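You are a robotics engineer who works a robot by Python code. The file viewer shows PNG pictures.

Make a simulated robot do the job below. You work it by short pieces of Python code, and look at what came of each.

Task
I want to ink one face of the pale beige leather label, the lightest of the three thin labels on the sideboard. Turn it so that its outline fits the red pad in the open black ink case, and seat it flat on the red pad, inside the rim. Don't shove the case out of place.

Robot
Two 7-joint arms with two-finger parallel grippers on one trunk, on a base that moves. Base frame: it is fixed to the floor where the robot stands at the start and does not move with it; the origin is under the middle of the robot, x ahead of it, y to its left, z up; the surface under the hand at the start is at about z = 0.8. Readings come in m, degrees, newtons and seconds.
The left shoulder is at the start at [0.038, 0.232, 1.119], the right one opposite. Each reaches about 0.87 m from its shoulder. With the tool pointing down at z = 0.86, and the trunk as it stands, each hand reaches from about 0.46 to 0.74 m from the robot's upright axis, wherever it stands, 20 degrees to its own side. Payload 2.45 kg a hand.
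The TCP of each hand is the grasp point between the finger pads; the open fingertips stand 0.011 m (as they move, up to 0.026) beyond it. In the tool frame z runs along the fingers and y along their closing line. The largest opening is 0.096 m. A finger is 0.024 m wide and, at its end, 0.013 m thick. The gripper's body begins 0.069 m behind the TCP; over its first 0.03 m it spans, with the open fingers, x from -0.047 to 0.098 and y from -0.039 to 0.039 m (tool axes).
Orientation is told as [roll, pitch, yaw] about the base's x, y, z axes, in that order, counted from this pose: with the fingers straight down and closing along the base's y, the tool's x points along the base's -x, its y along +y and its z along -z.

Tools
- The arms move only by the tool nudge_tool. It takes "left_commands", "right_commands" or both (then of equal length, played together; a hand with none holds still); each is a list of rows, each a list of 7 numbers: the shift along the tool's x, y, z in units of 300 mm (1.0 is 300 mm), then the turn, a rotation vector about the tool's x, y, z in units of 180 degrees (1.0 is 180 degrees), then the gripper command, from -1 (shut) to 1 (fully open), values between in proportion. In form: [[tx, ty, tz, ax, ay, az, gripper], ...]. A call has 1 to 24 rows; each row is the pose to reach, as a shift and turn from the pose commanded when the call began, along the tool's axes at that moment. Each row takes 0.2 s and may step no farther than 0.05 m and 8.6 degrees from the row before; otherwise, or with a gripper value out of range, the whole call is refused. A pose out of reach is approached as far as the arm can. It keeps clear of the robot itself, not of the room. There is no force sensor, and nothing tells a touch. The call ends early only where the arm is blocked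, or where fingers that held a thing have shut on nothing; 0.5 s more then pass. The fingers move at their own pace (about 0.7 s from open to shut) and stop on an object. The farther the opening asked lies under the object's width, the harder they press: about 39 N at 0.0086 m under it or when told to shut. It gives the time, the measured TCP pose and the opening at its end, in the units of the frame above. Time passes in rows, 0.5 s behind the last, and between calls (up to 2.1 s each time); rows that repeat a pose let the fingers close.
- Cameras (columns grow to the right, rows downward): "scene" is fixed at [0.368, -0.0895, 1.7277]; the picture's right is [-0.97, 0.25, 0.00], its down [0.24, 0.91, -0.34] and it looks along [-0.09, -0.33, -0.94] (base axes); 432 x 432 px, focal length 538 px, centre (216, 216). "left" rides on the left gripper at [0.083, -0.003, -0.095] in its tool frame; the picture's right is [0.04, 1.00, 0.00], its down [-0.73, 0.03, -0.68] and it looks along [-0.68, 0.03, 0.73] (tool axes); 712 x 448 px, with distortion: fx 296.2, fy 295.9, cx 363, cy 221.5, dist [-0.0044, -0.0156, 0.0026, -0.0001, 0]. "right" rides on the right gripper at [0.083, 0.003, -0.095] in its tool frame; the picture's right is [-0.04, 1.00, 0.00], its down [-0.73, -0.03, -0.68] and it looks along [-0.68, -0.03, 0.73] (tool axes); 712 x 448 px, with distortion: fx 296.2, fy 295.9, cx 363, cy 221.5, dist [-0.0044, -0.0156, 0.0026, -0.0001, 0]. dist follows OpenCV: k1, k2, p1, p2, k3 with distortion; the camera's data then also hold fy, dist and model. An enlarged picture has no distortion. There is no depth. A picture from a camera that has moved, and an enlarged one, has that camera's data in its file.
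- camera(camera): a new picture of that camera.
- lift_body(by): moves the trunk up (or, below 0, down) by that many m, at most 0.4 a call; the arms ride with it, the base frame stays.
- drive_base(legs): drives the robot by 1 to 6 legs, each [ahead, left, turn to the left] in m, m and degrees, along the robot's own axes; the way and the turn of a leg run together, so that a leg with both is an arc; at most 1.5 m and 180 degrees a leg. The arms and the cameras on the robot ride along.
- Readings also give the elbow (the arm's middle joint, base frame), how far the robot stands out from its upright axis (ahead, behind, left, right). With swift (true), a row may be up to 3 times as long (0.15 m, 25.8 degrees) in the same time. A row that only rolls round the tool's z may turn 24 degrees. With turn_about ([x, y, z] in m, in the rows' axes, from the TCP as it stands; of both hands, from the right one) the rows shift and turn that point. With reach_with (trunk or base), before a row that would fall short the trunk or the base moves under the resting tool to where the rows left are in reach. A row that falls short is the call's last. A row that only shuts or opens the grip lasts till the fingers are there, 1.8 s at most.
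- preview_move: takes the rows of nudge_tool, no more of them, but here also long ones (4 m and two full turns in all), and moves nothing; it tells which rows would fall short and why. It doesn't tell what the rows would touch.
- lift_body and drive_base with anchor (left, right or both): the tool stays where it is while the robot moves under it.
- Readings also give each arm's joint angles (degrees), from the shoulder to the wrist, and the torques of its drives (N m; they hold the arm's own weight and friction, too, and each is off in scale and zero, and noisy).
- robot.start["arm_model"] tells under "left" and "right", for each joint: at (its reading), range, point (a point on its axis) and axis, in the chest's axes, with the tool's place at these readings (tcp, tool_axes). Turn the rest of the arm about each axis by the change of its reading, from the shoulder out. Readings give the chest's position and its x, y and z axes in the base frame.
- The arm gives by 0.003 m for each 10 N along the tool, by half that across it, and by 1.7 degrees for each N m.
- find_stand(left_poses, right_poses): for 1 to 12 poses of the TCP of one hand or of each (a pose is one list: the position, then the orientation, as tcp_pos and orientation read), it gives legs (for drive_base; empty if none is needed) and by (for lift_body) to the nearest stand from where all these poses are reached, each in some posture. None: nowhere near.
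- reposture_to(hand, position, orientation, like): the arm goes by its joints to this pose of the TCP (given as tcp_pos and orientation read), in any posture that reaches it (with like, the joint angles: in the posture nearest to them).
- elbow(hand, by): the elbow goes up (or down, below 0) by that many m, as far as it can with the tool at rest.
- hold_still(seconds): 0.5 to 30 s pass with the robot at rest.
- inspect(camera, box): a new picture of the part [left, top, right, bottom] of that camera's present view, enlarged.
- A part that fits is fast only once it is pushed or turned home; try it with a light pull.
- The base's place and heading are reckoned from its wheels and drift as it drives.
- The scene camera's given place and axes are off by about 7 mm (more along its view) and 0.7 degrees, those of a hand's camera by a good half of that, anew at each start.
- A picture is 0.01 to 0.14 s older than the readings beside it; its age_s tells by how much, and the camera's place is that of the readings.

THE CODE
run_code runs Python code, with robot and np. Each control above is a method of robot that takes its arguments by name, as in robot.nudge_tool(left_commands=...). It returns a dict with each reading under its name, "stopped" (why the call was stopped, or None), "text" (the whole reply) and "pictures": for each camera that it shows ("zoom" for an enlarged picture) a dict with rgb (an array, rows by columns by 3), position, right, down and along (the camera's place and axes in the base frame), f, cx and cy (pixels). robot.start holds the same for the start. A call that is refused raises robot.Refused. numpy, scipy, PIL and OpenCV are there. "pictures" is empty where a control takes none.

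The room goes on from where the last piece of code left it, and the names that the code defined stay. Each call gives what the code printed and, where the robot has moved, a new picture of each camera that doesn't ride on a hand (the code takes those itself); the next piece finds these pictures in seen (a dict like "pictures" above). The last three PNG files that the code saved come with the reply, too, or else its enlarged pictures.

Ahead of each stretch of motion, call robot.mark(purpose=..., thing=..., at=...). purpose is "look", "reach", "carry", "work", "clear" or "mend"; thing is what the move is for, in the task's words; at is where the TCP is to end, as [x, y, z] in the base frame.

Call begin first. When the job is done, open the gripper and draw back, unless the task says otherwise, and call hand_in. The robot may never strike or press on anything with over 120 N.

Request:
begin()

```text
The code runs in /workdir/runs/start0.
time_s: 0.0
left_tcp_pos: [0.3768, -0.0719, 1.061]
left_orientation: [0.1, 0.1, -0.1]
left_gripper_width: 0.0958
left_joint angles: [105.3, 6.0, -75.2, 99.2, -77.1, 103.6, -83.9]
left_joint torques: [16.97, 1.49, 9.29, -1.86, -0.01, 0.03, -0.02]
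left_elbow: [0.375, 0.239, 1.1876]
right_tcp_pos: [0.346, -0.4409, 1.0781]
right_orientation: [0.0, 0.1, 0.1]
right_gripper_width: 0.0958
right_joint angles: [13.2, 108.2, 9.4, 115.7, 114.0, -97.5, 27.5]
right_joint torques: [10.09, 9.91, 5.57, -1.89, -0.09, 0.0, 0.13]
right_elbow: [0.0518, -0.5572, 1.2341]
trunk travel left (down, up): [-0.287, 0.279]
robot x, y, heading: [0.0003, -0.0005, -0.1]
stands out: [0.453, 0.276, 0.299, 0.638]
chest position: [0.0225, -0.0032, 1.12]
chest axes: [[0.9959, 0.0003, -0.0902], [0.0, 1.0, 0.0031], [0.0902, -0.0031, 0.9959]]
at 0 s; pictures: scene
```

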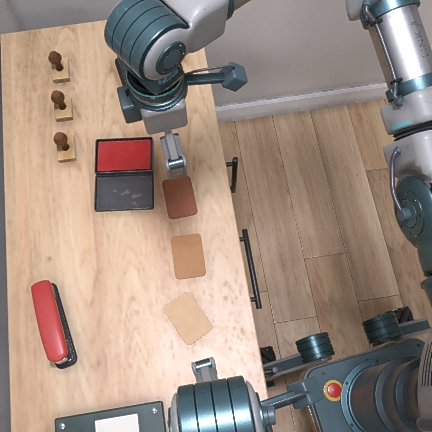

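```python
from PIL import Image
import cv2, os
print(robot.start.keys())
print(robot.start['text'])
print(robot.start['arm_model'])
sc=robot.camera(camera='scene')['pictures']['scene']
print({k:v for k,v in sc.items() if k!='rgb'})
L0=robot.camera(camera='left')['pictures']['left']
R0=robot.camera(camera='right')['pictures']['right']
print({k:v for k,v in L0.items() if k!='rgb'})
print({k:v for k,v in R0.items() if k!='rgb'})
Image.fromarray(sc['rgb']).resize((1080,1080),Image.LANCZOS).save('sc.png')
Image.fromarray(L0['rgb']).save('l0.png')
Image.fromarray(R0['rgb']).save('r0.png')
```

```text
dict_keys(['stopped', 'text', 'time_s', 'left_tcp_pos', 'left_orientation', 'left_gripper_width', 'left_joint angles', 'left_joint torques', 'left_elbow', 'right_tcp_pos', 'right_orientation', 'right_gripper_width', 'right_joint angles', 'right_joint torques', 'right_elbow', 'trunk travel left (down, up)', 'robot x, y, heading', 'stands out', 'chest position', 'chest axes', 'pictures', 'arm_model'])
time_s: 0.0
left_tcp_pos: [0.3768, -0.0719, 1.061]
left_orientation: [0.1, 0.1, -0.1]
left_gripper_width: 0.0958
left_joint angles: [105.3, 6.0, -75.2, 99.2, -77.1, 103.6, -83.9]
left_joint torques: [16.97, 1.49, 9.29, -1.86, -0.01, 0.03, -0.02]
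left_elbow: [0.375, 0.239, 1.1876]
right_tcp_pos: [0.346, -0.4409, 1.0781]
right_orientation: [0.0, 0.1, 0.1]
right_gripper_width: 0.0958
right_joint angles: [13.2, 108.2, 9.4, 115.7, 114.0, -97.5, 27.5]
right_joint torques: [10.09, 9.91, 5.57, -1.89, -0.09, 0.0, 0.13]
right_elbow: [0.0518, -0.5572, 1.2341]
trunk travel left (down, up): [-0.287, 0.279]
robot x, y, heading: [0.0003, -0.0005, -0.1]
stands out: [0.453, 0.276, 0.299, 0.638]
chest position: [0.0225, -0.0032, 1.12]
chest axes: [[0.9959, 0.0003, -0.0902], [0.0, 1.0, 0.0031], [0.0902, -0.0031, 0.9959]]
{'left': {'at': [105.33, 5.96, -75.25, 99.2, -77.12, 103.58, -83.88], 'range': [[-66.0, 170.0], [-23.0, 147.0], [-147.0, 147.0], [2.0, 144.0], [-164.0, 164.0], [-115.0, 115.0], [-172.0, 172.0]], 'point': [[0.0161, 0.1649, 0.0005], [0.0161, 0.2359, 0.0003], [0.1148, 0.2466, 0.0276], [0.3458, 0.2425, 0.0999], [0.3621, 0.1431, 0.1325], [0.3351, -0.0648, 0.1818], [0.3402, -0.0651, 0.1271]], 'axis': [[-0.0003, -1.0, 0.0031], [-0.2677, 0.0031, 0.9635], [-0.9583, -0.1045, -0.2659], [0.2843, -0.2562, -0.9239], [0.1252, 0.9653, -0.2292], [0.99, -0.1064, 0.0928], [-0.0928, 0.0051, 0.9957]], 'slides': [False, False, False, False, False, False, False], 'tcp': [0.3543, -0.0659, -0.0239], 'tool_axes': [[-0.9957, -0.0003, -0.0928], [0.0002, 1.0, -0.0051], [0.0928, -0.0051, -0.9957]]}, 'right': {'at': [13.24, 108.22, 9.35, 115.71, 114.02, -97.48, 27.49], 'range': [[-66.0, 170.0], [-23.0, 147.0], [-147.0, 147.0], [2.0, 144.0], [-164.0, 164.0], [-115.0, 115.0], [-172.0, 172.0]], 'point': [[0.016, -0.1579, 0.0015], [0.016, -0.2289, 0.0017], [0.0085, -0.3266, 0.0333], [0.019, -0.553, 0.1186], [0.1168, -0.5319, 0.1532], [0.303, -0.4332, 0.1981], [0.3081, -0.4335, 0.1433]], 'axis': [[-0.0003, -1.0, 0.0031], [-0.9726, -0.0004, -0.2323],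 [-0.0729, -0.9489, 0.307], [-0.3758, 0.3113, 0.8729], [0.864, 0.4582, 0.2086], [0.459, -0.8872, 0.0476], [0.0926, -0.0055, -0.9957]], 'slides': [False, False, False, False, False, False, False], 'tcp': [0.3221, -0.4343, -0.0076], 'tool_axes': [[-0.9957, 0.0003, -0.0927], [0.0008, 1.0, -0.0054], [0.0926, -0.0055, -0.9957]]}}
{'position': array([ 0.368 , -0.0895,  1.7277]), 'right': array([-0.9671,  0.2545,  0.    ]), 'down': array([ 0.2396,  0.9104, -0.3374]), 'along': array([-0.0859, -0.3263, -0.9414]), 'f': 538.2, 'cx': 216.0, 'cy': 216.0, 'age_s': 0.114}
{'position': array([ 0.2936, -0.0772,  1.1553]), 'right': array([-0.0394,  0.9992,  0.0017]), 'down': array([0.7342, 0.0279, 0.6784]), 'along': array([ 0.6778,  0.0279, -0.7347]), 'f': 296.2, 'cx': 363.0, 'cy': 221.5, 'fy': 295.9, 'dist': array([-0.0044, -0.0156,  0.0026, -0.0001,  0.    ]), 'model': 'radial', 'age_s': 0.101}
{'position': array([ 0.264 , -0.4385,  1.1729]), 'right': array([0.0399, 0.9992, 0.0011]), 'down': array([ 0.7339, -0.0301,  0.6785]), 'along': array([ 0.678 , -0.0263, -0.7346]), 'f': 296.2, 'cx': 363.0, 'cy': 221.5, 'fy': 295.9, 'dist': array([-0.0044, -0.0156,  0.0026, -0.0001,  0.    ]), 'model': 'radial', 'age_s': 0.119}
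at 0 s; pictures: sc.png, l0.png, r0.png
```

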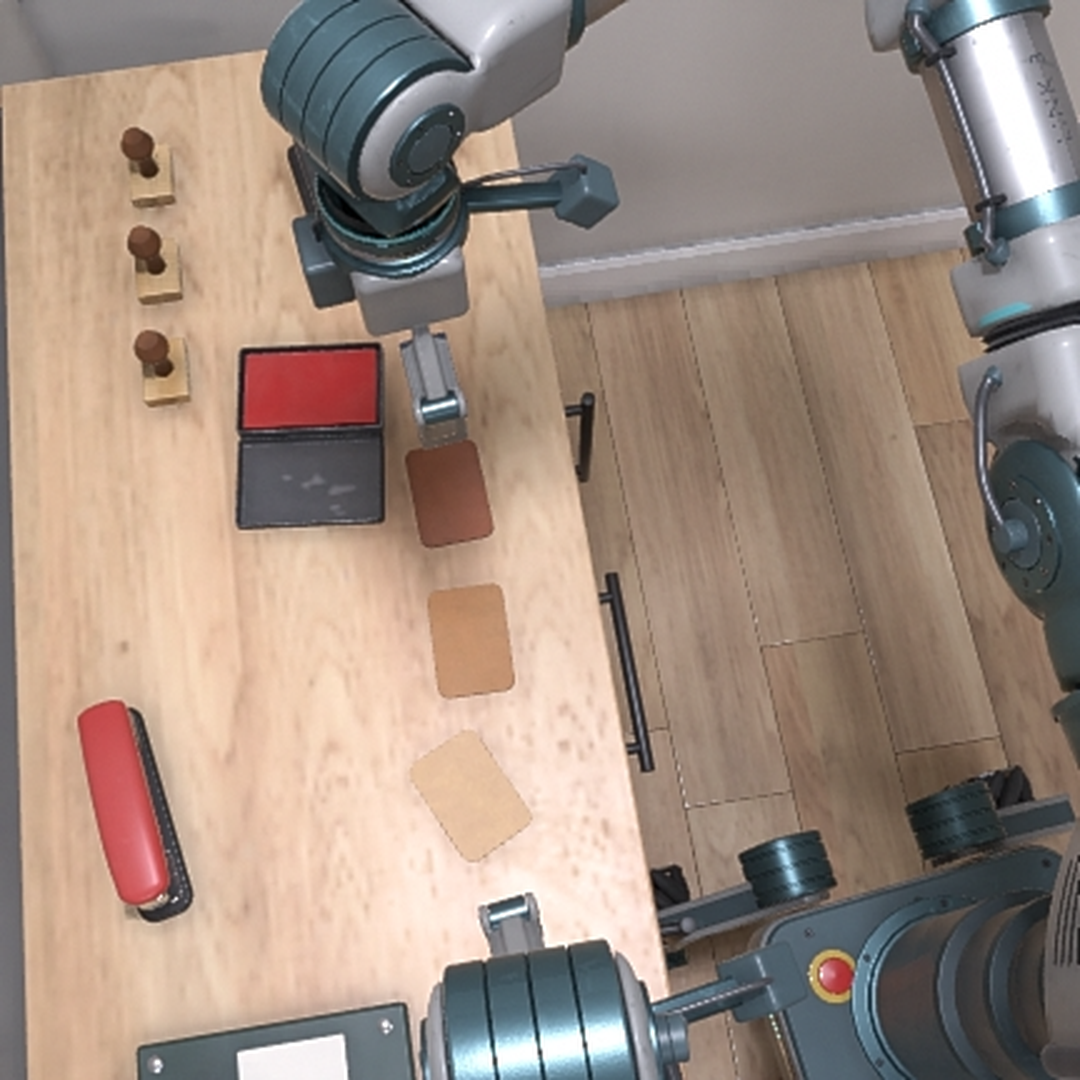

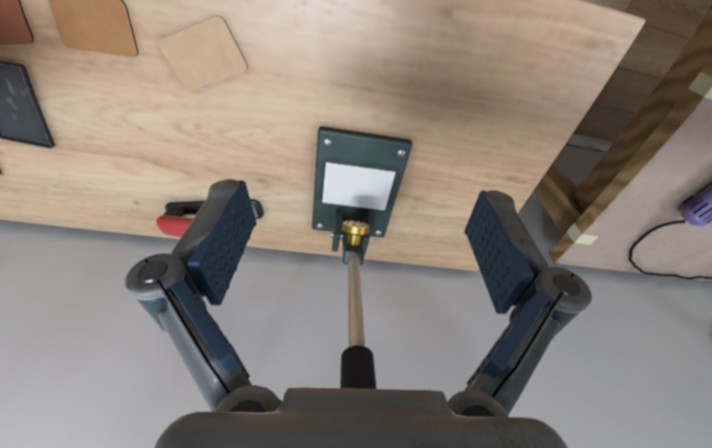

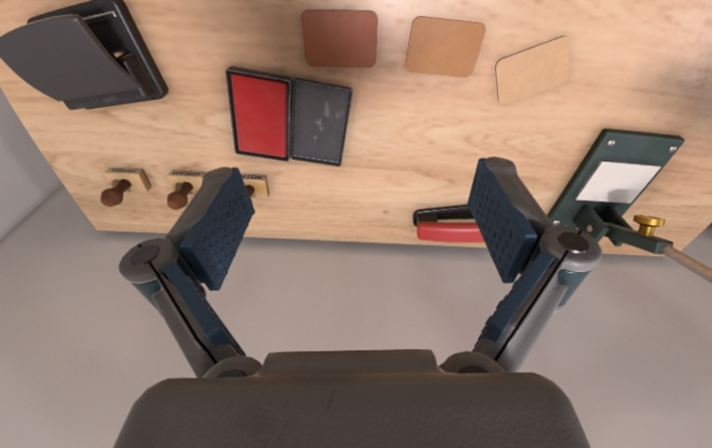

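```python
def zoom(cam,box,name=None):
    r=robot.inspect(camera=cam,box=box)
    p=r['pictures']['zoom']
    if name: Image.fromarray(p['rgb']).save(name)
    return p
zs1=zoom('scene',[150,280,230,360],'zs1.png')
print(zs1['rgb'].shape,{k:v for k,v in zs1.items() if k!='rgb'})
zl1=zoom('left',[145,0,260,115],'zl1.png')
print(zl1['rgb'].shape,{k:v for k,v in zl1.items() if k!='rgb'})
zr1=zoom('right',[480,15,590,125],'zr1.png')
print(zr1['rgb'].shape,{k:v for k,v in zr1.items() if k!='rgb'})
```

```text
(432, 432, 3) {'position': array([ 0.368 , -0.0895,  1.7277]), 'right': array([-0.9671,  0.2545,  0.    ]), 'down': array([ 0.2396,  0.9104, -0.3374]), 'along': array([-0.0859, -0.3263, -0.9414]), 'f': 2906.1, 'cx': 356.4, 'cy': -345.6, 'age_s': 0.114}
(449, 712, 3) {'position': array([ 0.2936, -0.0772,  1.1553]), 'right': array([-0.0394,  0.9992,  0.0017]), 'down': array([0.7342, 0.0279, 0.6784]), 'along': array([ 0.6778,  0.0279, -0.7347]), 'f': 1086.9, 'cx': 958.1, 'cy': 842.4, 'age_s': 0.101}
(449, 712, 3) {'position': array([ 0.264 , -0.4385,  1.1729]), 'right': array([0.0399, 0.9992, 0.0011]), 'down': array([ 0.7339, -0.0301,  0.6785]), 'along': array([ 0.678 , -0.0263, -0.7346]), 'f': 1140.1, 'cx': -320.3, 'cy': 822.9, 'age_s': 0.119}
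at 0 s; pictures: zs1.png, zl1.png, zr1.png
```

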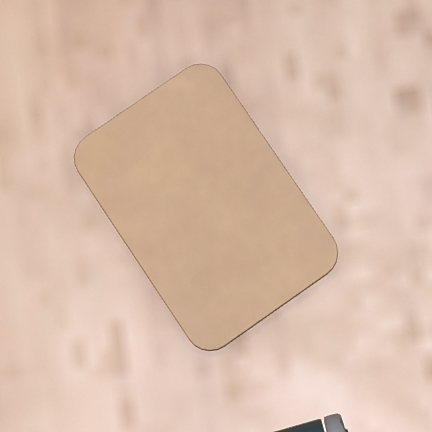

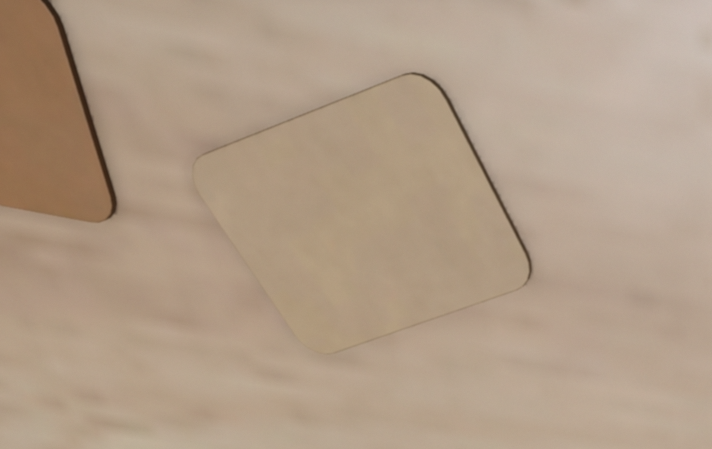

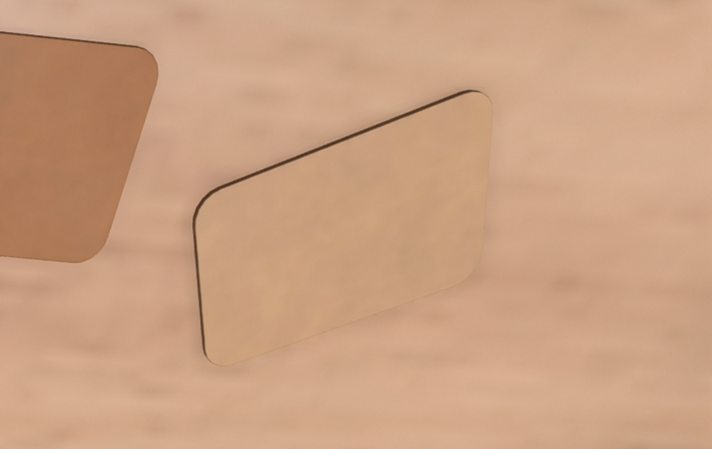

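```python
zs2=zoom('scene',[80,128,170,218],'zs2.png')
zr2=zoom('right',[215,45,365,185],'zr2.png')
zr3=zoom('right',[290,0,500,100],'zr3.png')
for z in (zs2,zr2,zr3): print(z['rgb'].shape,{k:v for k,v in z.items() if k!='rgb'})
```

```text
(432, 432, 3) {'position': array([ 0.368 , -0.0895,  1.7277]), 'right': array([-0.9671,  0.2545,  0.    ]), 'down': array([ 0.2396,  0.9104, -0.3374]), 'along': array([-0.0859, -0.3263, -0.9414]), 'f': 2583.2, 'cx': 652.8, 'cy': 422.4, 'age_s': 0.114}
(449, 712, 3) {'position': array([ 0.264 , -0.4385,  1.1729]), 'right': array([0.0399, 0.9992, 0.0011]), 'down': array([ 0.7339, -0.0301,  0.6785]), 'along': array([ 0.678 , -0.0263, -0.7346]), 'f': 932.6, 'cx': 588.5, 'cy': 564.1, 'age_s': 0.119}
(449, 712, 3) {'position': array([ 0.264 , -0.4385,  1.1729]), 'right': array([0.0399, 0.9992, 0.0011]), 'down': array([ 0.7339, -0.0301,  0.6785]), 'along': array([ 0.678 , -0.0263, -0.7346]), 'f': 988.1, 'cx': 246.6, 'cy': 805.7, 'age_s': 0.119}
at 0 s; pictures: zs2.png, zr2.png, zr3.png
```

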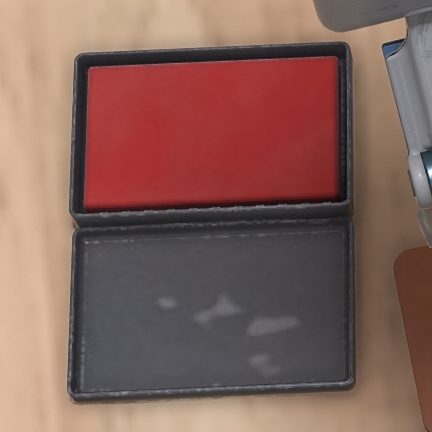

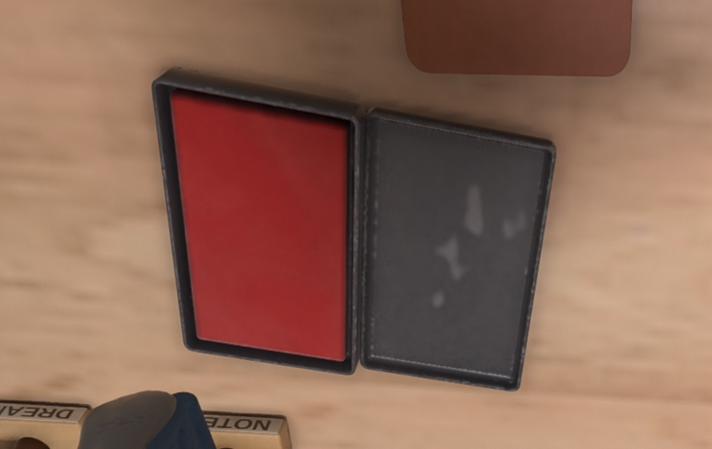

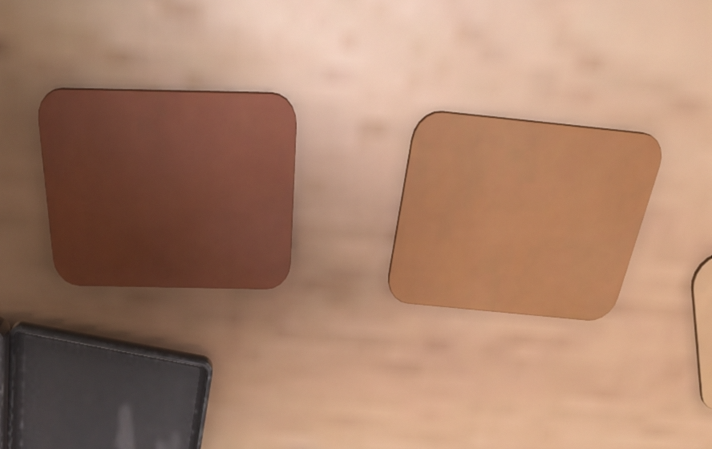

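```python
def ray(p,u,v):
    if 'dist' in p and p.get('dist') is not None:
        K=np.array([[p['f'],0,p['cx']],[0,p['fy'],p['cy']],[0,0,1]])
        x,y=cv2.undistortPoints(np.array([[[u,v]]],float),K,np.array(p['dist']))[0,0]
    else:
        x=(u-p['cx'])/p['f']; y=(v-p['cy'])/p.get('fy',p['f'])
    d=p['along']+x*p['right']+y*p['down']
    return p['position'],d/np.linalg.norm(d)
def onz(p,u,v,z):
    o,d=ray(p,u,v); return o+d*(z-o[2])/d[2]
def tri(*obs):
    A=np.zeros((3,3));b=np.zeros(3);rs=[]
    for p,u,v in obs:
        o,d=ray(p,u,v);M=np.eye(3)-np.outer(d,d);A+=M;b+=M@o;rs.append((o,M))
    X=np.linalg.solve(A,b)
    return X,[np.linalg.norm(M@(X-o)) for o,M in rs]
def proj(p,X):
    X=np.atleast_2d(X)-p['position']
    c=np.stack([X@p['right'],X@p['down'],X@p['along']],1)
    if 'dist' in p and p.get('dist') is not None:
        K=np.array([[p['f'],0,p['cx']],[0,p['fy'],p['cy']],[0,0,1]])
        return cv2.projectPoints(c,np.zeros(3),np.zeros(3),K,np.array(p['dist']))[0][:,0]
    return np.stack([p['cx']+p['f']*c[:,0]/c[:,2],p['cy']+p.get('fy',p['f'])*c[:,1]/c[:,2]],1)
def ortho(p,x0,x1,y0,y1,z,res=0.0002):
    # picture: up = +x, left = +y
    xs=np.arange(x1,x0,-res); ys=np.arange(y1,y0,-res)
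    X,Y=np.meshgrid(xs,ys,indexing='ij')
    uv=proj(p,np.stack([X.ravel(),Y.ravel(),np.full(X.size,z)],1)).astype(np.float32)
    return cv2.remap(p['rgb'],uv[:,0].reshape(X.shape)-0.5,uv[:,1].reshape(X.shape)-0.5,cv2.INTER_CUBIC)
np.set_printoptions(precision=4,suppress=True)
# label corner mid-arc
S=[(205,64),(74,156),(206,351),(338,257)]
Lp=[(194,163),(318,352),(531,277),(427,77)]
Rp=[(203,198),(211,364),(474,272),(487,93)]
for s,l,r in zip(S,Lp,Rp):
    print(tri((zs1,*s),(zl1,*l),(zr1,*r)),tri((zl1,*l),(zr1,*r)))
print('pad')
for s,r in zip([(338,57),(88,67)],[(171,91),(197,339)]):
    print(tri((zs2,*s),(zr2,*r)))
print('rim')
for s,r in zip([(349,43),(76,54),(71,213),(351,203)],[(153,83),(186,347),(353,372),(358,118)]):
    print(tri((zs2,*s),(zr2,*r)))
print('lid')
for s,r in zip([(352,221),(74,231),(69,393),(353,383)],[(369,113),(364,364),(518,388),(554,147)]):
    print(tri((zs2,*s),(zr2,*r)))
```

```text
(array([ 0.366 , -0.2876,  0.8013]), [np.float64(0.0003973540802797165), np.float64(0.0028006207236196457), np.float64(0.003112361169164447)]) (array([ 0.3658, -0.2877,  0.8015]), [np.float64(0.002951474403909889), np.float64(0.002951474403909874)])
(array([ 0.415 , -0.2706,  0.8012]), [np.float64(0.0017997537542752612), np.float64(0.004045690953957227), np.float64(0.0028721825689664556)]) (array([ 0.4158, -0.2714,  0.8009]), [np.float64(0.0033725332036367898), np.float64(0.003372533203636823)])
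(array([ 0.3893, -0.1994,  0.8038]), [np.float64(0.001785904168908137), np.float64(0.004714579147688604), np.float64(0.003052164280087637)]) (array([ 0.3904, -0.1995,  0.8029]), [np.float64(0.003843871635688739), np.float64(0.003843871635688679)])
(array([ 0.3417, -0.2165,  0.8033]), [np.float64(0.001246799058229846), np.float64(0.004073274303526016), np.float64(0.0028633306645003058)]) (array([ 0.3424, -0.2163,  0.8026]), [np.float64(0.0034520268484958426), np.float64(0.0034520268484957164)])
pad
(array([ 0.3662, -0.6011,  0.7885]), [np.float64(0.0006687528339845665), np.float64(0.0006687528339842381)])
(array([ 0.4646, -0.6186,  0.7987]), [np.float64(0.0022745179529545657), np.float64(0.0022745179529545935)])
rim
(array([ 0.3608, -0.6027,  0.7963]), [np.float64(0.0014295832485727606), np.float64(0.0014295832485729301)])
(array([ 0.468 , -0.6246,  0.7997]), [np.float64(0.0019466719408822413), np.float64(0.0019466719408820917)])
(array([ 0.4821, -0.553 ,  0.803 ]), [np.float64(0.0007274231213443297), np.float64(0.0007274231213444752)])
(array([ 0.3749, -0.529 ,  0.8022]), [np.float64(9.438541202551622e-05), np.float64(9.438541202572528e-05)])
lid
(array([ 0.3765, -0.5269,  0.7908]), [np.float64(0.00039025667424998545), np.float64(0.0003902566742499601)])
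(array([ 0.4836, -0.5498,  0.7936]), [np.float64(0.0008488736338642613), np.float64(0.0008488736338645347)])
(array([ 0.4968, -0.4802,  0.7984]), [np.float64(1.981597867689522e-05), np.float64(1.981597867688684e-05)])
(array([ 0.3903, -0.4567,  0.7972]), [np.float64(0.0003141390224931033), np.float64(0.0003141390224932438)])
at 0 s; pictures: none, as the robot has not moved
```

```python
zf1=zoom('right',[150,150,290,300],'zf1.png')
zf2=zoom('right',[440,140,580,290],'zf2.png')
zr4=zoom('right',[485,45,545,105],'zr4.png')
print({k:v for k,v in zr4.items() if k!='rgb'})
print(robot.find_stand(right_poses=[[0.378,-0.243,0.82,0,0,-71],[0.378,-0.243,0.88,0,0,-71],[0.42,-0.577,0.88,0,0,-12],[0.42,-0.577,0.83,0,0,-12]])['text'])
```

```text
{'position': array([ 0.264 , -0.4385,  1.1729]), 'right': array([0.0399, 0.9992, 0.0011]), 'down': array([ 0.7339, -0.0301,  0.6785]), 'along': array([ 0.678 , -0.0263, -0.7346]), 'f': 2126.0, 'cx': -747.9, 'cy': 1292.3, 'age_s': 0.119}
legs: []
by: 0.0
at 0 s; pictures: scene, zf1.png, zf2.png, zr4.png
```

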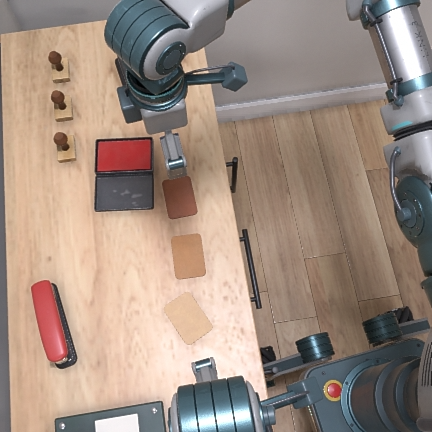

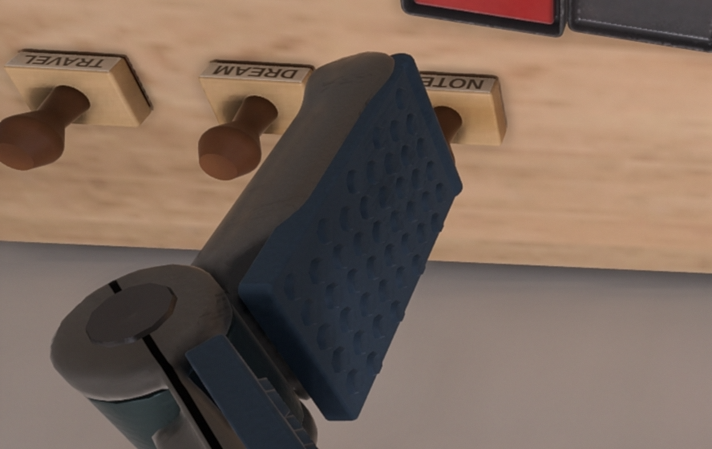

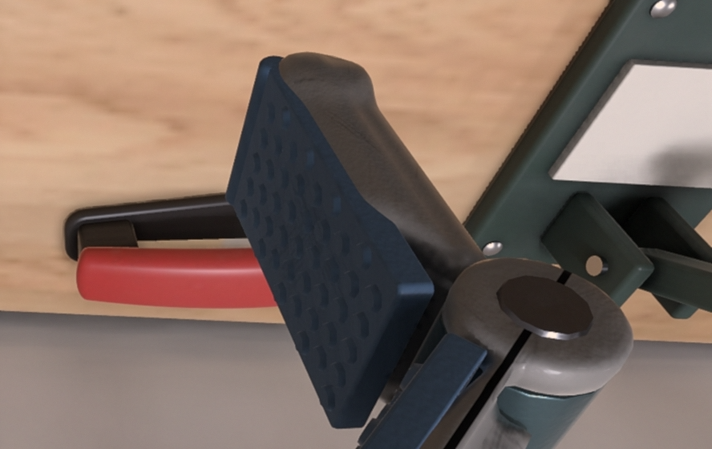

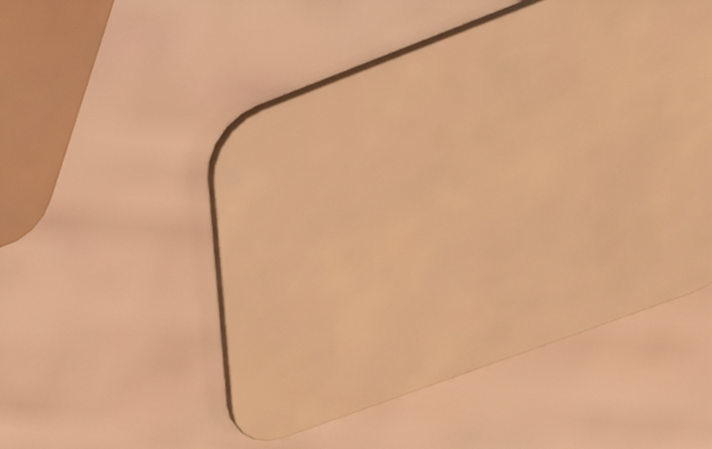

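```python
g=zr4['rgb'].astype(float).mean(2)
print(g[40:64,400].round())
X=onz(zr4,400,55,0.802)
print(X,proj(zr4,X-[0,0,0.001])-proj(zr4,X))
print(g[280,208:230].round())
X=onz(zr4,221,280,0.802)
print(X,proj(zr4,X-[0,0,0.001])-proj(zr4,X))
def tiles(cam,boxes):
    return [zoom(cam,b) for b in boxes]
def grid(x0,y0,x1,y1,nx,ny):
    xs=np.linspace(x0,x1,nx+1).round().astype(int);ys=np.linspace(y0,y1,ny+1).round().astype(int)
    return [[int(xs[i]),int(ys[j]),int(xs[i+1]),int(ys[j+1])] for i in range(nx) for j in range(ny)]
V={}
V['s0']=tiles('scene',grid(0,0,288,432,3,4))
V['r0']=tiles('right',grid(0,0,712,240,4,2))
V['l0']=tiles('left',grid(0,0,534,240,3,2))
def mosaic(ts,x0,x1,y0,y1,z,res):
    xs=x1-res*np.arange(int(round((x1-x0)/res))); ys=y1-res*np.arange(int(round((y1-y0)/res)))
    X,Y=np.meshgrid(xs,ys,indexing='ij')
    P=np.stack([X.ravel(),Y.ravel(),np.full(X.size,z)],1)
    acc=np.zeros(X.shape+(3,));W=np.zeros(X.shape)
    for p in ts:
        uv=proj(p,P).astype(np.float32);u=uv[:,0].reshape(X.shape);v=uv[:,1].reshape(X.shape)
        h,w=p['rgb'].shape[:2]
        im=cv2.remap(p['rgb'],u-0.5,v-0.5,cv2.INTER_LINEAR)
        wt=np.clip(np.minimum(np.minimum(u-1,w-1-u),np.minimum(v-1,h-1-v)),0,None)*(((P-p['position'])@p['along'])>0).reshape(X.shape)
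        acc+=im*wt[...,None];W+=wt
    return (acc/np.maximum(W,1e-6)[...,None]).astype(np.uint8)
for k in V:
    Image.fromarray(mosaic(V[k],0.22,0.72,-0.80,0.05,0.80,0.0006)).save(f'm_{k}.png')
```

```text
[167. 167. 166. 166. 163. 160. 160. 158. 132.  85.  61.  63.  65.  65.
  68.  91. 124. 149. 161. 163. 163. 163. 165. 165.]
[ 0.3535 -0.2641  0.802 ] [[-2.5677 -1.6204]]
[167. 167. 167. 167. 165. 165. 163. 149. 114.  82.  76.  76.  80. 106.
 138. 157. 164. 166. 165. 166. 165. 165.]
[ 0.3856 -0.2829  0.802 ] [[-2.031  -1.9877]]
at 0 s; pictures: m_s0.png, m_r0.png, m_l0.png
```

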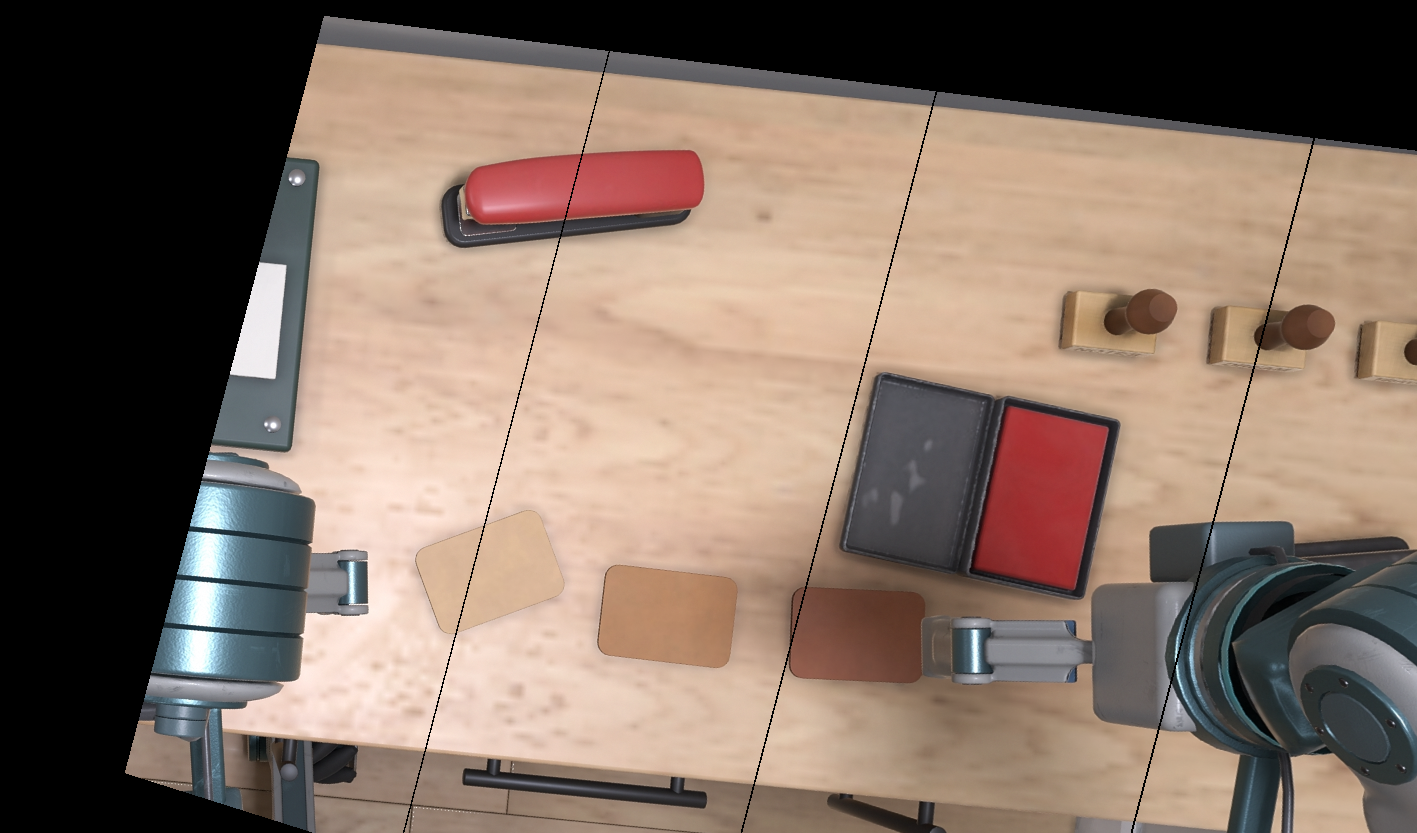

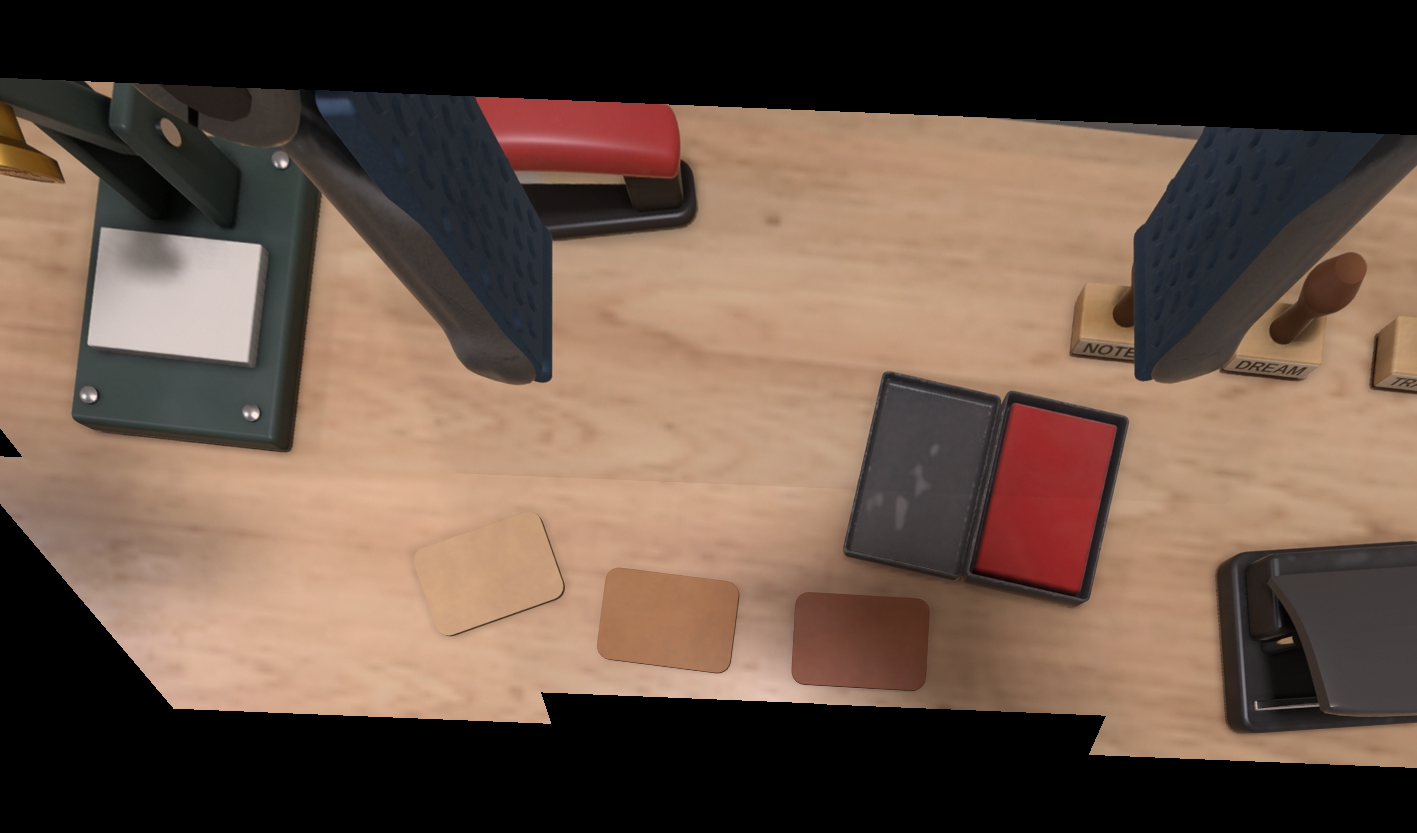

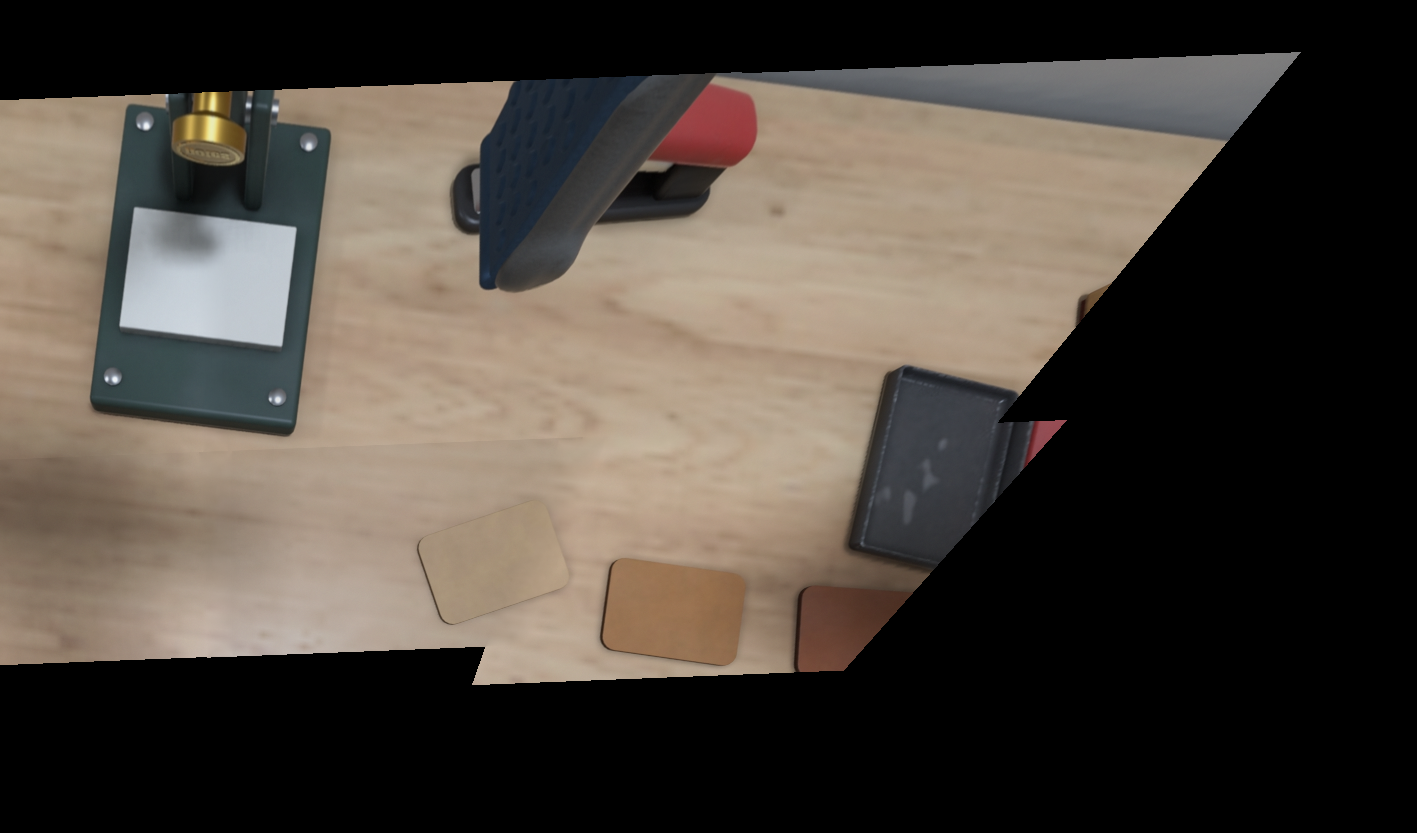

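```python
from scipy.spatial.transform import Rotation as Rot, Slerp
RD=np.diag([-1.,1,-1])
def Rof(o): return Rot.from_euler('xyz',o,degrees=True).as_matrix()@RD
def gcmd(w): return float(np.clip(2*w/0.096-1,-1,1))
cmd={'p':np.array(robot.start['right_tcp_pos']),'R':Rof(robot.start['right_orientation']),'w':0.096}
def rows_of(poses):
    rows=[]
    for p,R,w in poses:
        t=cmd['R'].T@(np.array(p)-cmd['p'])/0.3
        a=Rot.from_matrix(cmd['R'].T@R).as_rotvec()/np.pi
        rows.append([*map(float,t),*map(float,a),gcmd(w)])
    return rows
def line(p1,R1,w1,n,ease=True):
    s=np.arange(1,n+1)/n
    if ease: s=0.5*s+0.5*(3*s**2-2*s**3)
    sl=Slerp([0,1],Rot.from_matrix([cmd['R'],R1]))
    return [(cmd['p']+(np.array(p1)-cmd['p'])*k,sl(min(k,1)).as_matrix(),cmd['w']+(w1-cmd['w'])*k) for k in s]
def go(poses):
    r=robot.nudge_tool(right_commands=rows_of(poses))
    cmd['p'],cmd['R'],cmd['w']=np.array(poses[-1][0]),poses[-1][1],poses[-1][2]
    print(r['text']); print('stopped',r['stopped'])
    return r
P1=line([0.378,-0.244,0.865],Rof([0,0,-70]),0.068,13)
P1=[(p,R,0.068) for p,R,w in P1]
ext=P1+[([0.378,-0.244,0.815],Rof([0,0,-70]),0.068),([0.378,-0.244,0.865],Rof([0,0,-70]),0.068),([0.40,-0.41,0.88],Rof([0,0,-41]),0.068),([0.42,-0.575,0.865],Rof([0,0,-12]),0.068),([0.42,-0.575,0.83],Rof([0,0,-12]),0.068)]
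print(robot.preview_move(right_commands=rows_of(ext))['text'])
```

```text
every row is in reach
at 0 s; pictures: scene
```

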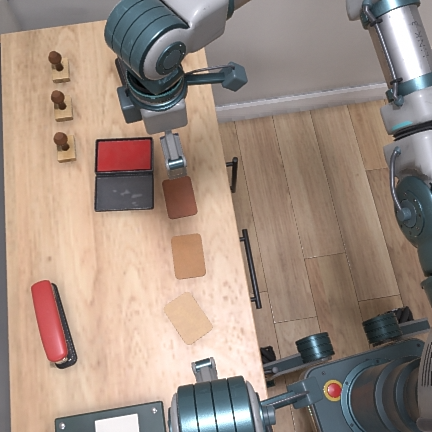

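```python
zr_pad=tiles('right',[[220,60,300,115],[220,112,300,168]])
zs_pad=zoom('scene',[88,120,160,192])
state={'r0':robot.start}
robot.mark(purpose='reach',thing='pale beige leather label',at=[0.378,-0.244,0.82])
r=go(P1)
state['r1']=r
R1=robot.camera(camera='right')['pictures']['right']
Image.fromarray(R1['rgb']).resize((1424,896),Image.LANCZOS).save('r1.png')
V['r1']=tiles('right',grid(0,0,712,360,4,3))
Image.fromarray(mosaic(V['r1'],0.22,0.72,-0.80,0.05,0.80,0.0006)).save('m_r1.png')
```

```text
time_s: 3.7
left_tcp_pos: [0.3769, -0.0715, 1.0613]
left_orientation: [0.1, 0.1, -0.1]
left_gripper_width: 0.0958
left_joint angles: [105.4, 5.8, -75.3, 99.1, -77.1, 103.6, -83.8]
left_joint torques: [17.44, 1.65, 9.38, -1.61, 0.09, -0.04, 0.0]
left_elbow: [0.3757, 0.2364, 1.1917]
right_tcp_pos: [0.3778, -0.2421, 0.8675]
right_orientation: [0.2, 0.3, -70.1]
right_gripper_width: 0.068
right_joint angles: [-44.0, 135.2, 31.0, 129.5, 97.0, -52.0, 137.4]
right_joint torques: [19.15, 3.1, 4.09, -0.83, 0.08, 0.0, 0.15]
right_elbow: [0.248, -0.4625, 1.2676]
right joints allow a turn about the tool's z of: [40.0, -310.0]
trunk travel left (down, up): [-0.287, 0.279]
robot x, y, heading: [0.0003, -0.0005, -0.1]
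stands out: [0.454, 0.276, 0.3, 0.544]
chest position: [0.0232, -0.0025, 1.121]
chest axes: [[0.9959, 0.0002, -0.0905], [0.0, 1.0, 0.0021], [0.0905, -0.0021, 0.9959]]
stopped None
at 4 s; pictures: scene, r1.png, m_r1.png
```

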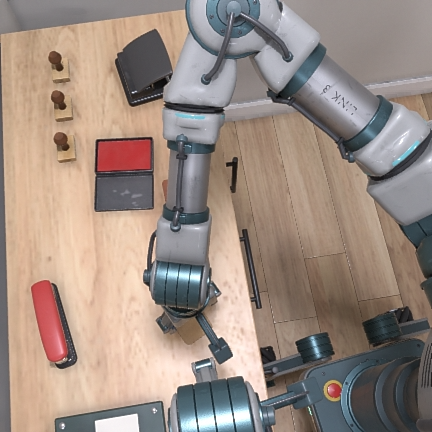

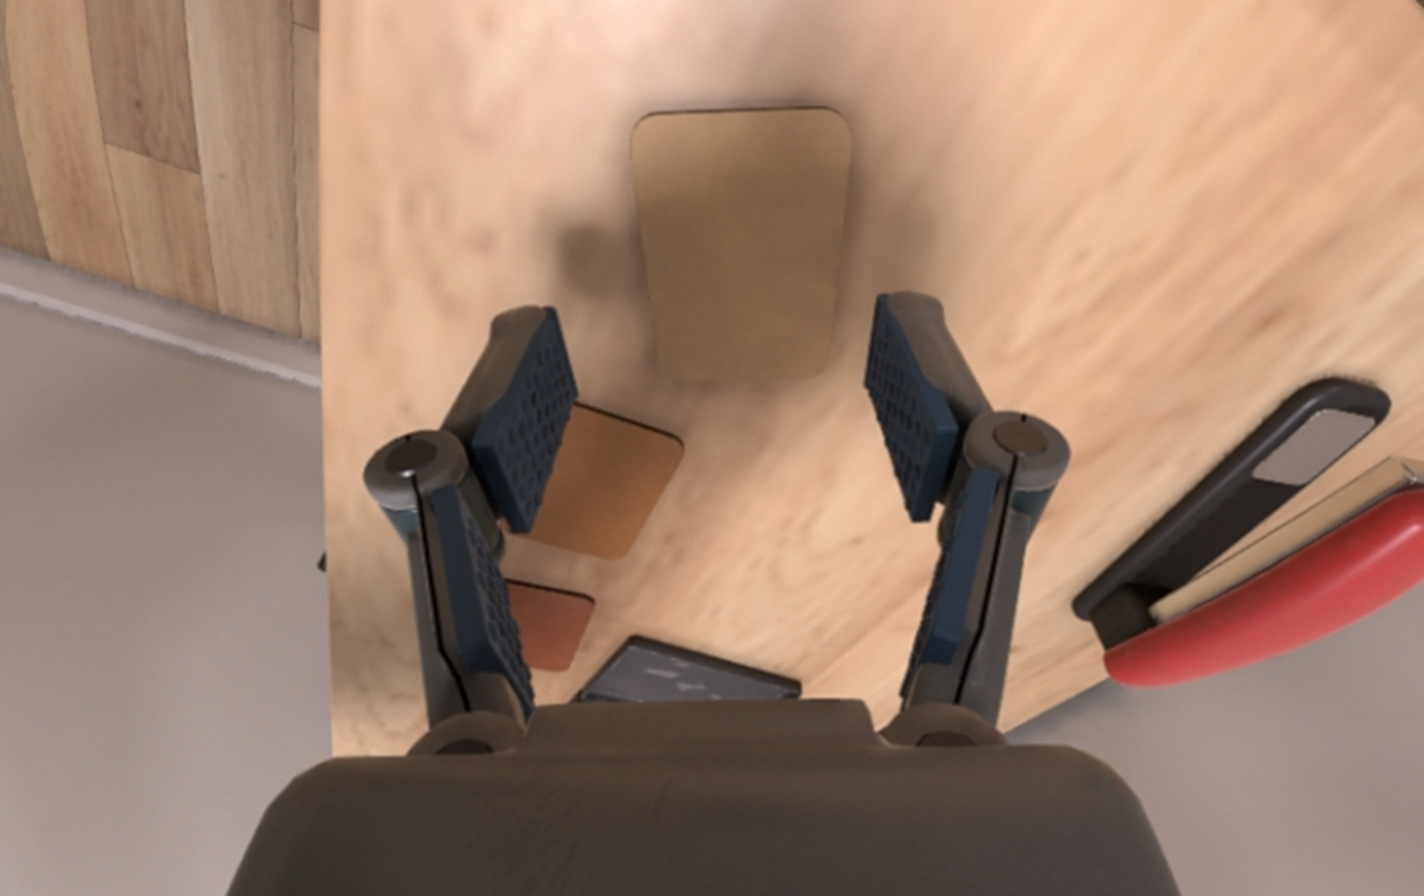

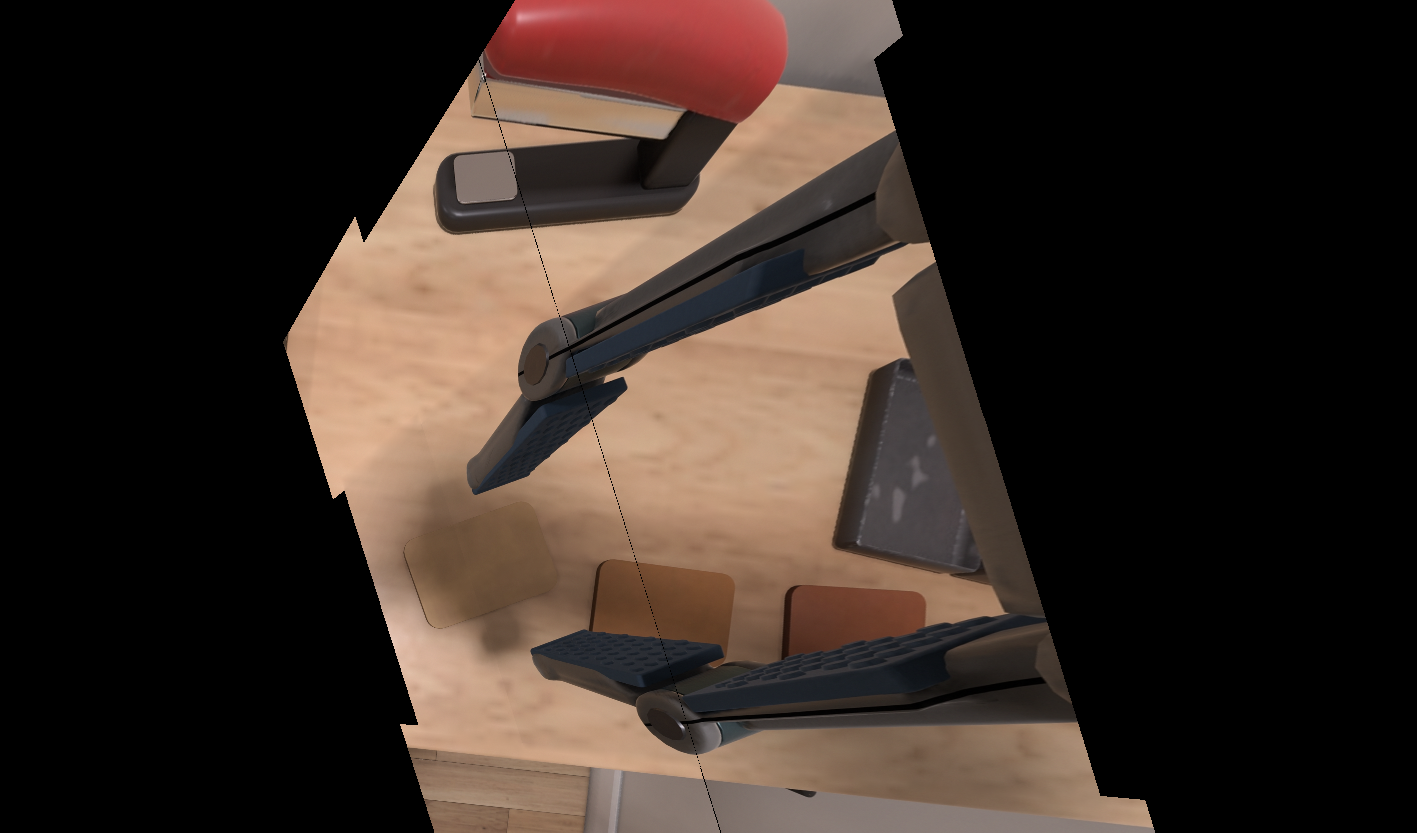

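```python
rr=robot.camera(camera='right'); print(rr['text']); print([t['position'] for t in V['r1']][:3], R1['position'])
zf3=zoom('right',[225,140,315,275],'zf3.png')
zf4=zoom('right',[410,135,500,270],'zf4.png')
zlab1=zoom('right',[290,45,450,200],'zlab1.png')
for z in (zf3,zf4,zlab1): print({k:v for k,v in z.items() if k!='rgb'})
X0,X1,Y0,Y1,RES=0.22,0.72,-0.80,0.05,0.0005
def hp(m):
    g=np.log(m.astype(np.float32).mean(2)+5)
    return cv2.GaussianBlur(g,(0,0),1.5)-cv2.GaussianBlur(g,(0,0),7)
def valid(m):
    g=m.astype(np.float32).mean(2)
    bad=(g<95)|(m[...,0].astype(int)-m[...,2]<15)|(m[...,0].astype(int)-m[...,1]>65)
    h=np.abs(hp(m))>0.13
    bad=(bad|h).astype(np.uint8)
    # labels
    for (x,y) in [(0.378,-0.243),(0.349,-0.350),(0.338,-0.465)]:
        cv2.rectangle(bad,(int((Y1-y-0.052)/RES),int((X1-x-0.043)/RES)),(int((Y1-y+0.052)/RES),int((X1-x+0.043)/RES)),1,-1)
    return cv2.dilate(bad,np.ones((15,15),np.uint8))==0
def fillseams(m):
    k=(m.sum(2)==0).astype(np.uint8); thin=k&(1-cv2.morphologyEx(k,cv2.MORPH_OPEN,np.ones((7,7),np.uint8)))
    return cv2.inpaint(m,thin,3,cv2.INPAINT_TELEA)
M={};H={};OK={}
def prep(k):
    M[k]=fillseams(mosaic(V[k],X0,X1,Y0,Y1,0.80,RES));H[k]=hp(M[k]);OK[k]=valid(M[k])
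for k in V: prep(k)
def match(a,b,hw=28,sr=36,step=28,th=0.7):
    out={}
    for i in range(hw+sr,H[a].shape[0]-hw-sr,step):
        for j in range(hw+sr,H[a].shape[1]-hw-sr,step):
            x=X1-i*RES;y=Y1-j*RES
            if x<0.30+0.1*y: continue
            if not OK[a][i-hw:i+hw+1,j-hw:j+hw+1].all(): continue
            c=cv2.matchTemplate(H[b][i-hw-sr:i+hw+sr+1,j-hw-sr:j+hw+sr+1],H[a][i-hw:i+hw+1,j-hw:j+hw+1],cv2.TM_CCOEFF_NORMED)
            u,v=np.unravel_index(c.argmax(),c.shape)
            if c[u,v]<th or min(u,v)<1 or max(u,v)>2*sr-1: continue
            ii,jj=i+u-sr,j+v-sr
            if not OK[b][ii-hw:ii+hw+1,jj-hw:jj+hw+1].all(): continue
            du=0.5*(c[u-1,v]-c[u+1,v])/(c[u-1,v]-2*c[u,v]+c[u+1,v]);dv=0.5*(c[u,v-1]-c[u,v+1])/(c[u,v-1]-2*c[u,v]+c[u,v+1])
            out[(i,j)]=([x,y,0.8],[X1-(ii+du)*RES,Y1-(jj+dv)*RES,0.8])
    return np.array(list(out.values()))
MT={}
for a,b in [('s0','r0'),('s0','l0'),('s0','r1'),('r0','r1'),('r0','l0'),('l0','r1')]:
    MT[a,b]=match(a,b);d=MT[a,b][:,1]-MT[a,b][:,0];print(a,b,len(d),np.median(d,0),d.std(0))
```

```text
taken
[array([ 0.3523, -0.1648,  0.9624]), array([ 0.3523, -0.1648,  0.9624]), array([ 0.3523, -0.1648,  0.9624])] [ 0.3523 -0.1648  0.9624]
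{'position': array([ 0.3523, -0.1648,  0.9624]), 'right': array([0.953 , 0.3028, 0.0042]), 'down': array([ 0.2207, -0.7038,  0.6753]), 'along': array([ 0.2074, -0.6426, -0.7376]), 'f': 981.0, 'cx': 664.6, 'cy': 272.0, 'age_s': 0.118}
{'position': array([ 0.3523, -0.1648,  0.9624]), 'right': array([0.953 , 0.3028, 0.0042]), 'down': array([ 0.2207, -0.7038,  0.6753]), 'along': array([ 0.2074, -0.6426, -0.7376]), 'f': 980.3, 'cx': 50.5, 'cy': 288.5, 'age_s': 0.118}
{'position': array([ 0.3523, -0.1648,  0.9624]), 'right': array([0.953 , 0.3028, 0.0042]), 'down': array([ 0.2207, -0.7038,  0.6753]), 'along': array([ 0.2074, -0.6426, -0.7376]), 'f': 847.3, 'cx': 335.6, 'cy': 510.4, 'age_s': 0.118}
s0 r0 271 [-0.0028 -0.0047  0.    ] [0.0014 0.0023 0.    ]
s0 l0 283 [ 0.0031 -0.0059  0.    ] [0.003  0.0026 0.    ]
s0 r1 91 [0.0036 0.004  0.    ] [0.0022 0.0012 0.    ]
r0 r1 62 [0.0058 0.007  0.    ] [0.001 0.003 0.   ]
r0 l0 284 [ 0.0057 -0.0018  0.    ] [0.0022 0.0011 0.    ]
l0 r1 78 [0.0001 0.0087 0.    ] [0.0007 0.0037 0.    ]
at 4 s; pictures: zf3.png, zf4.png, zlab1.png
```

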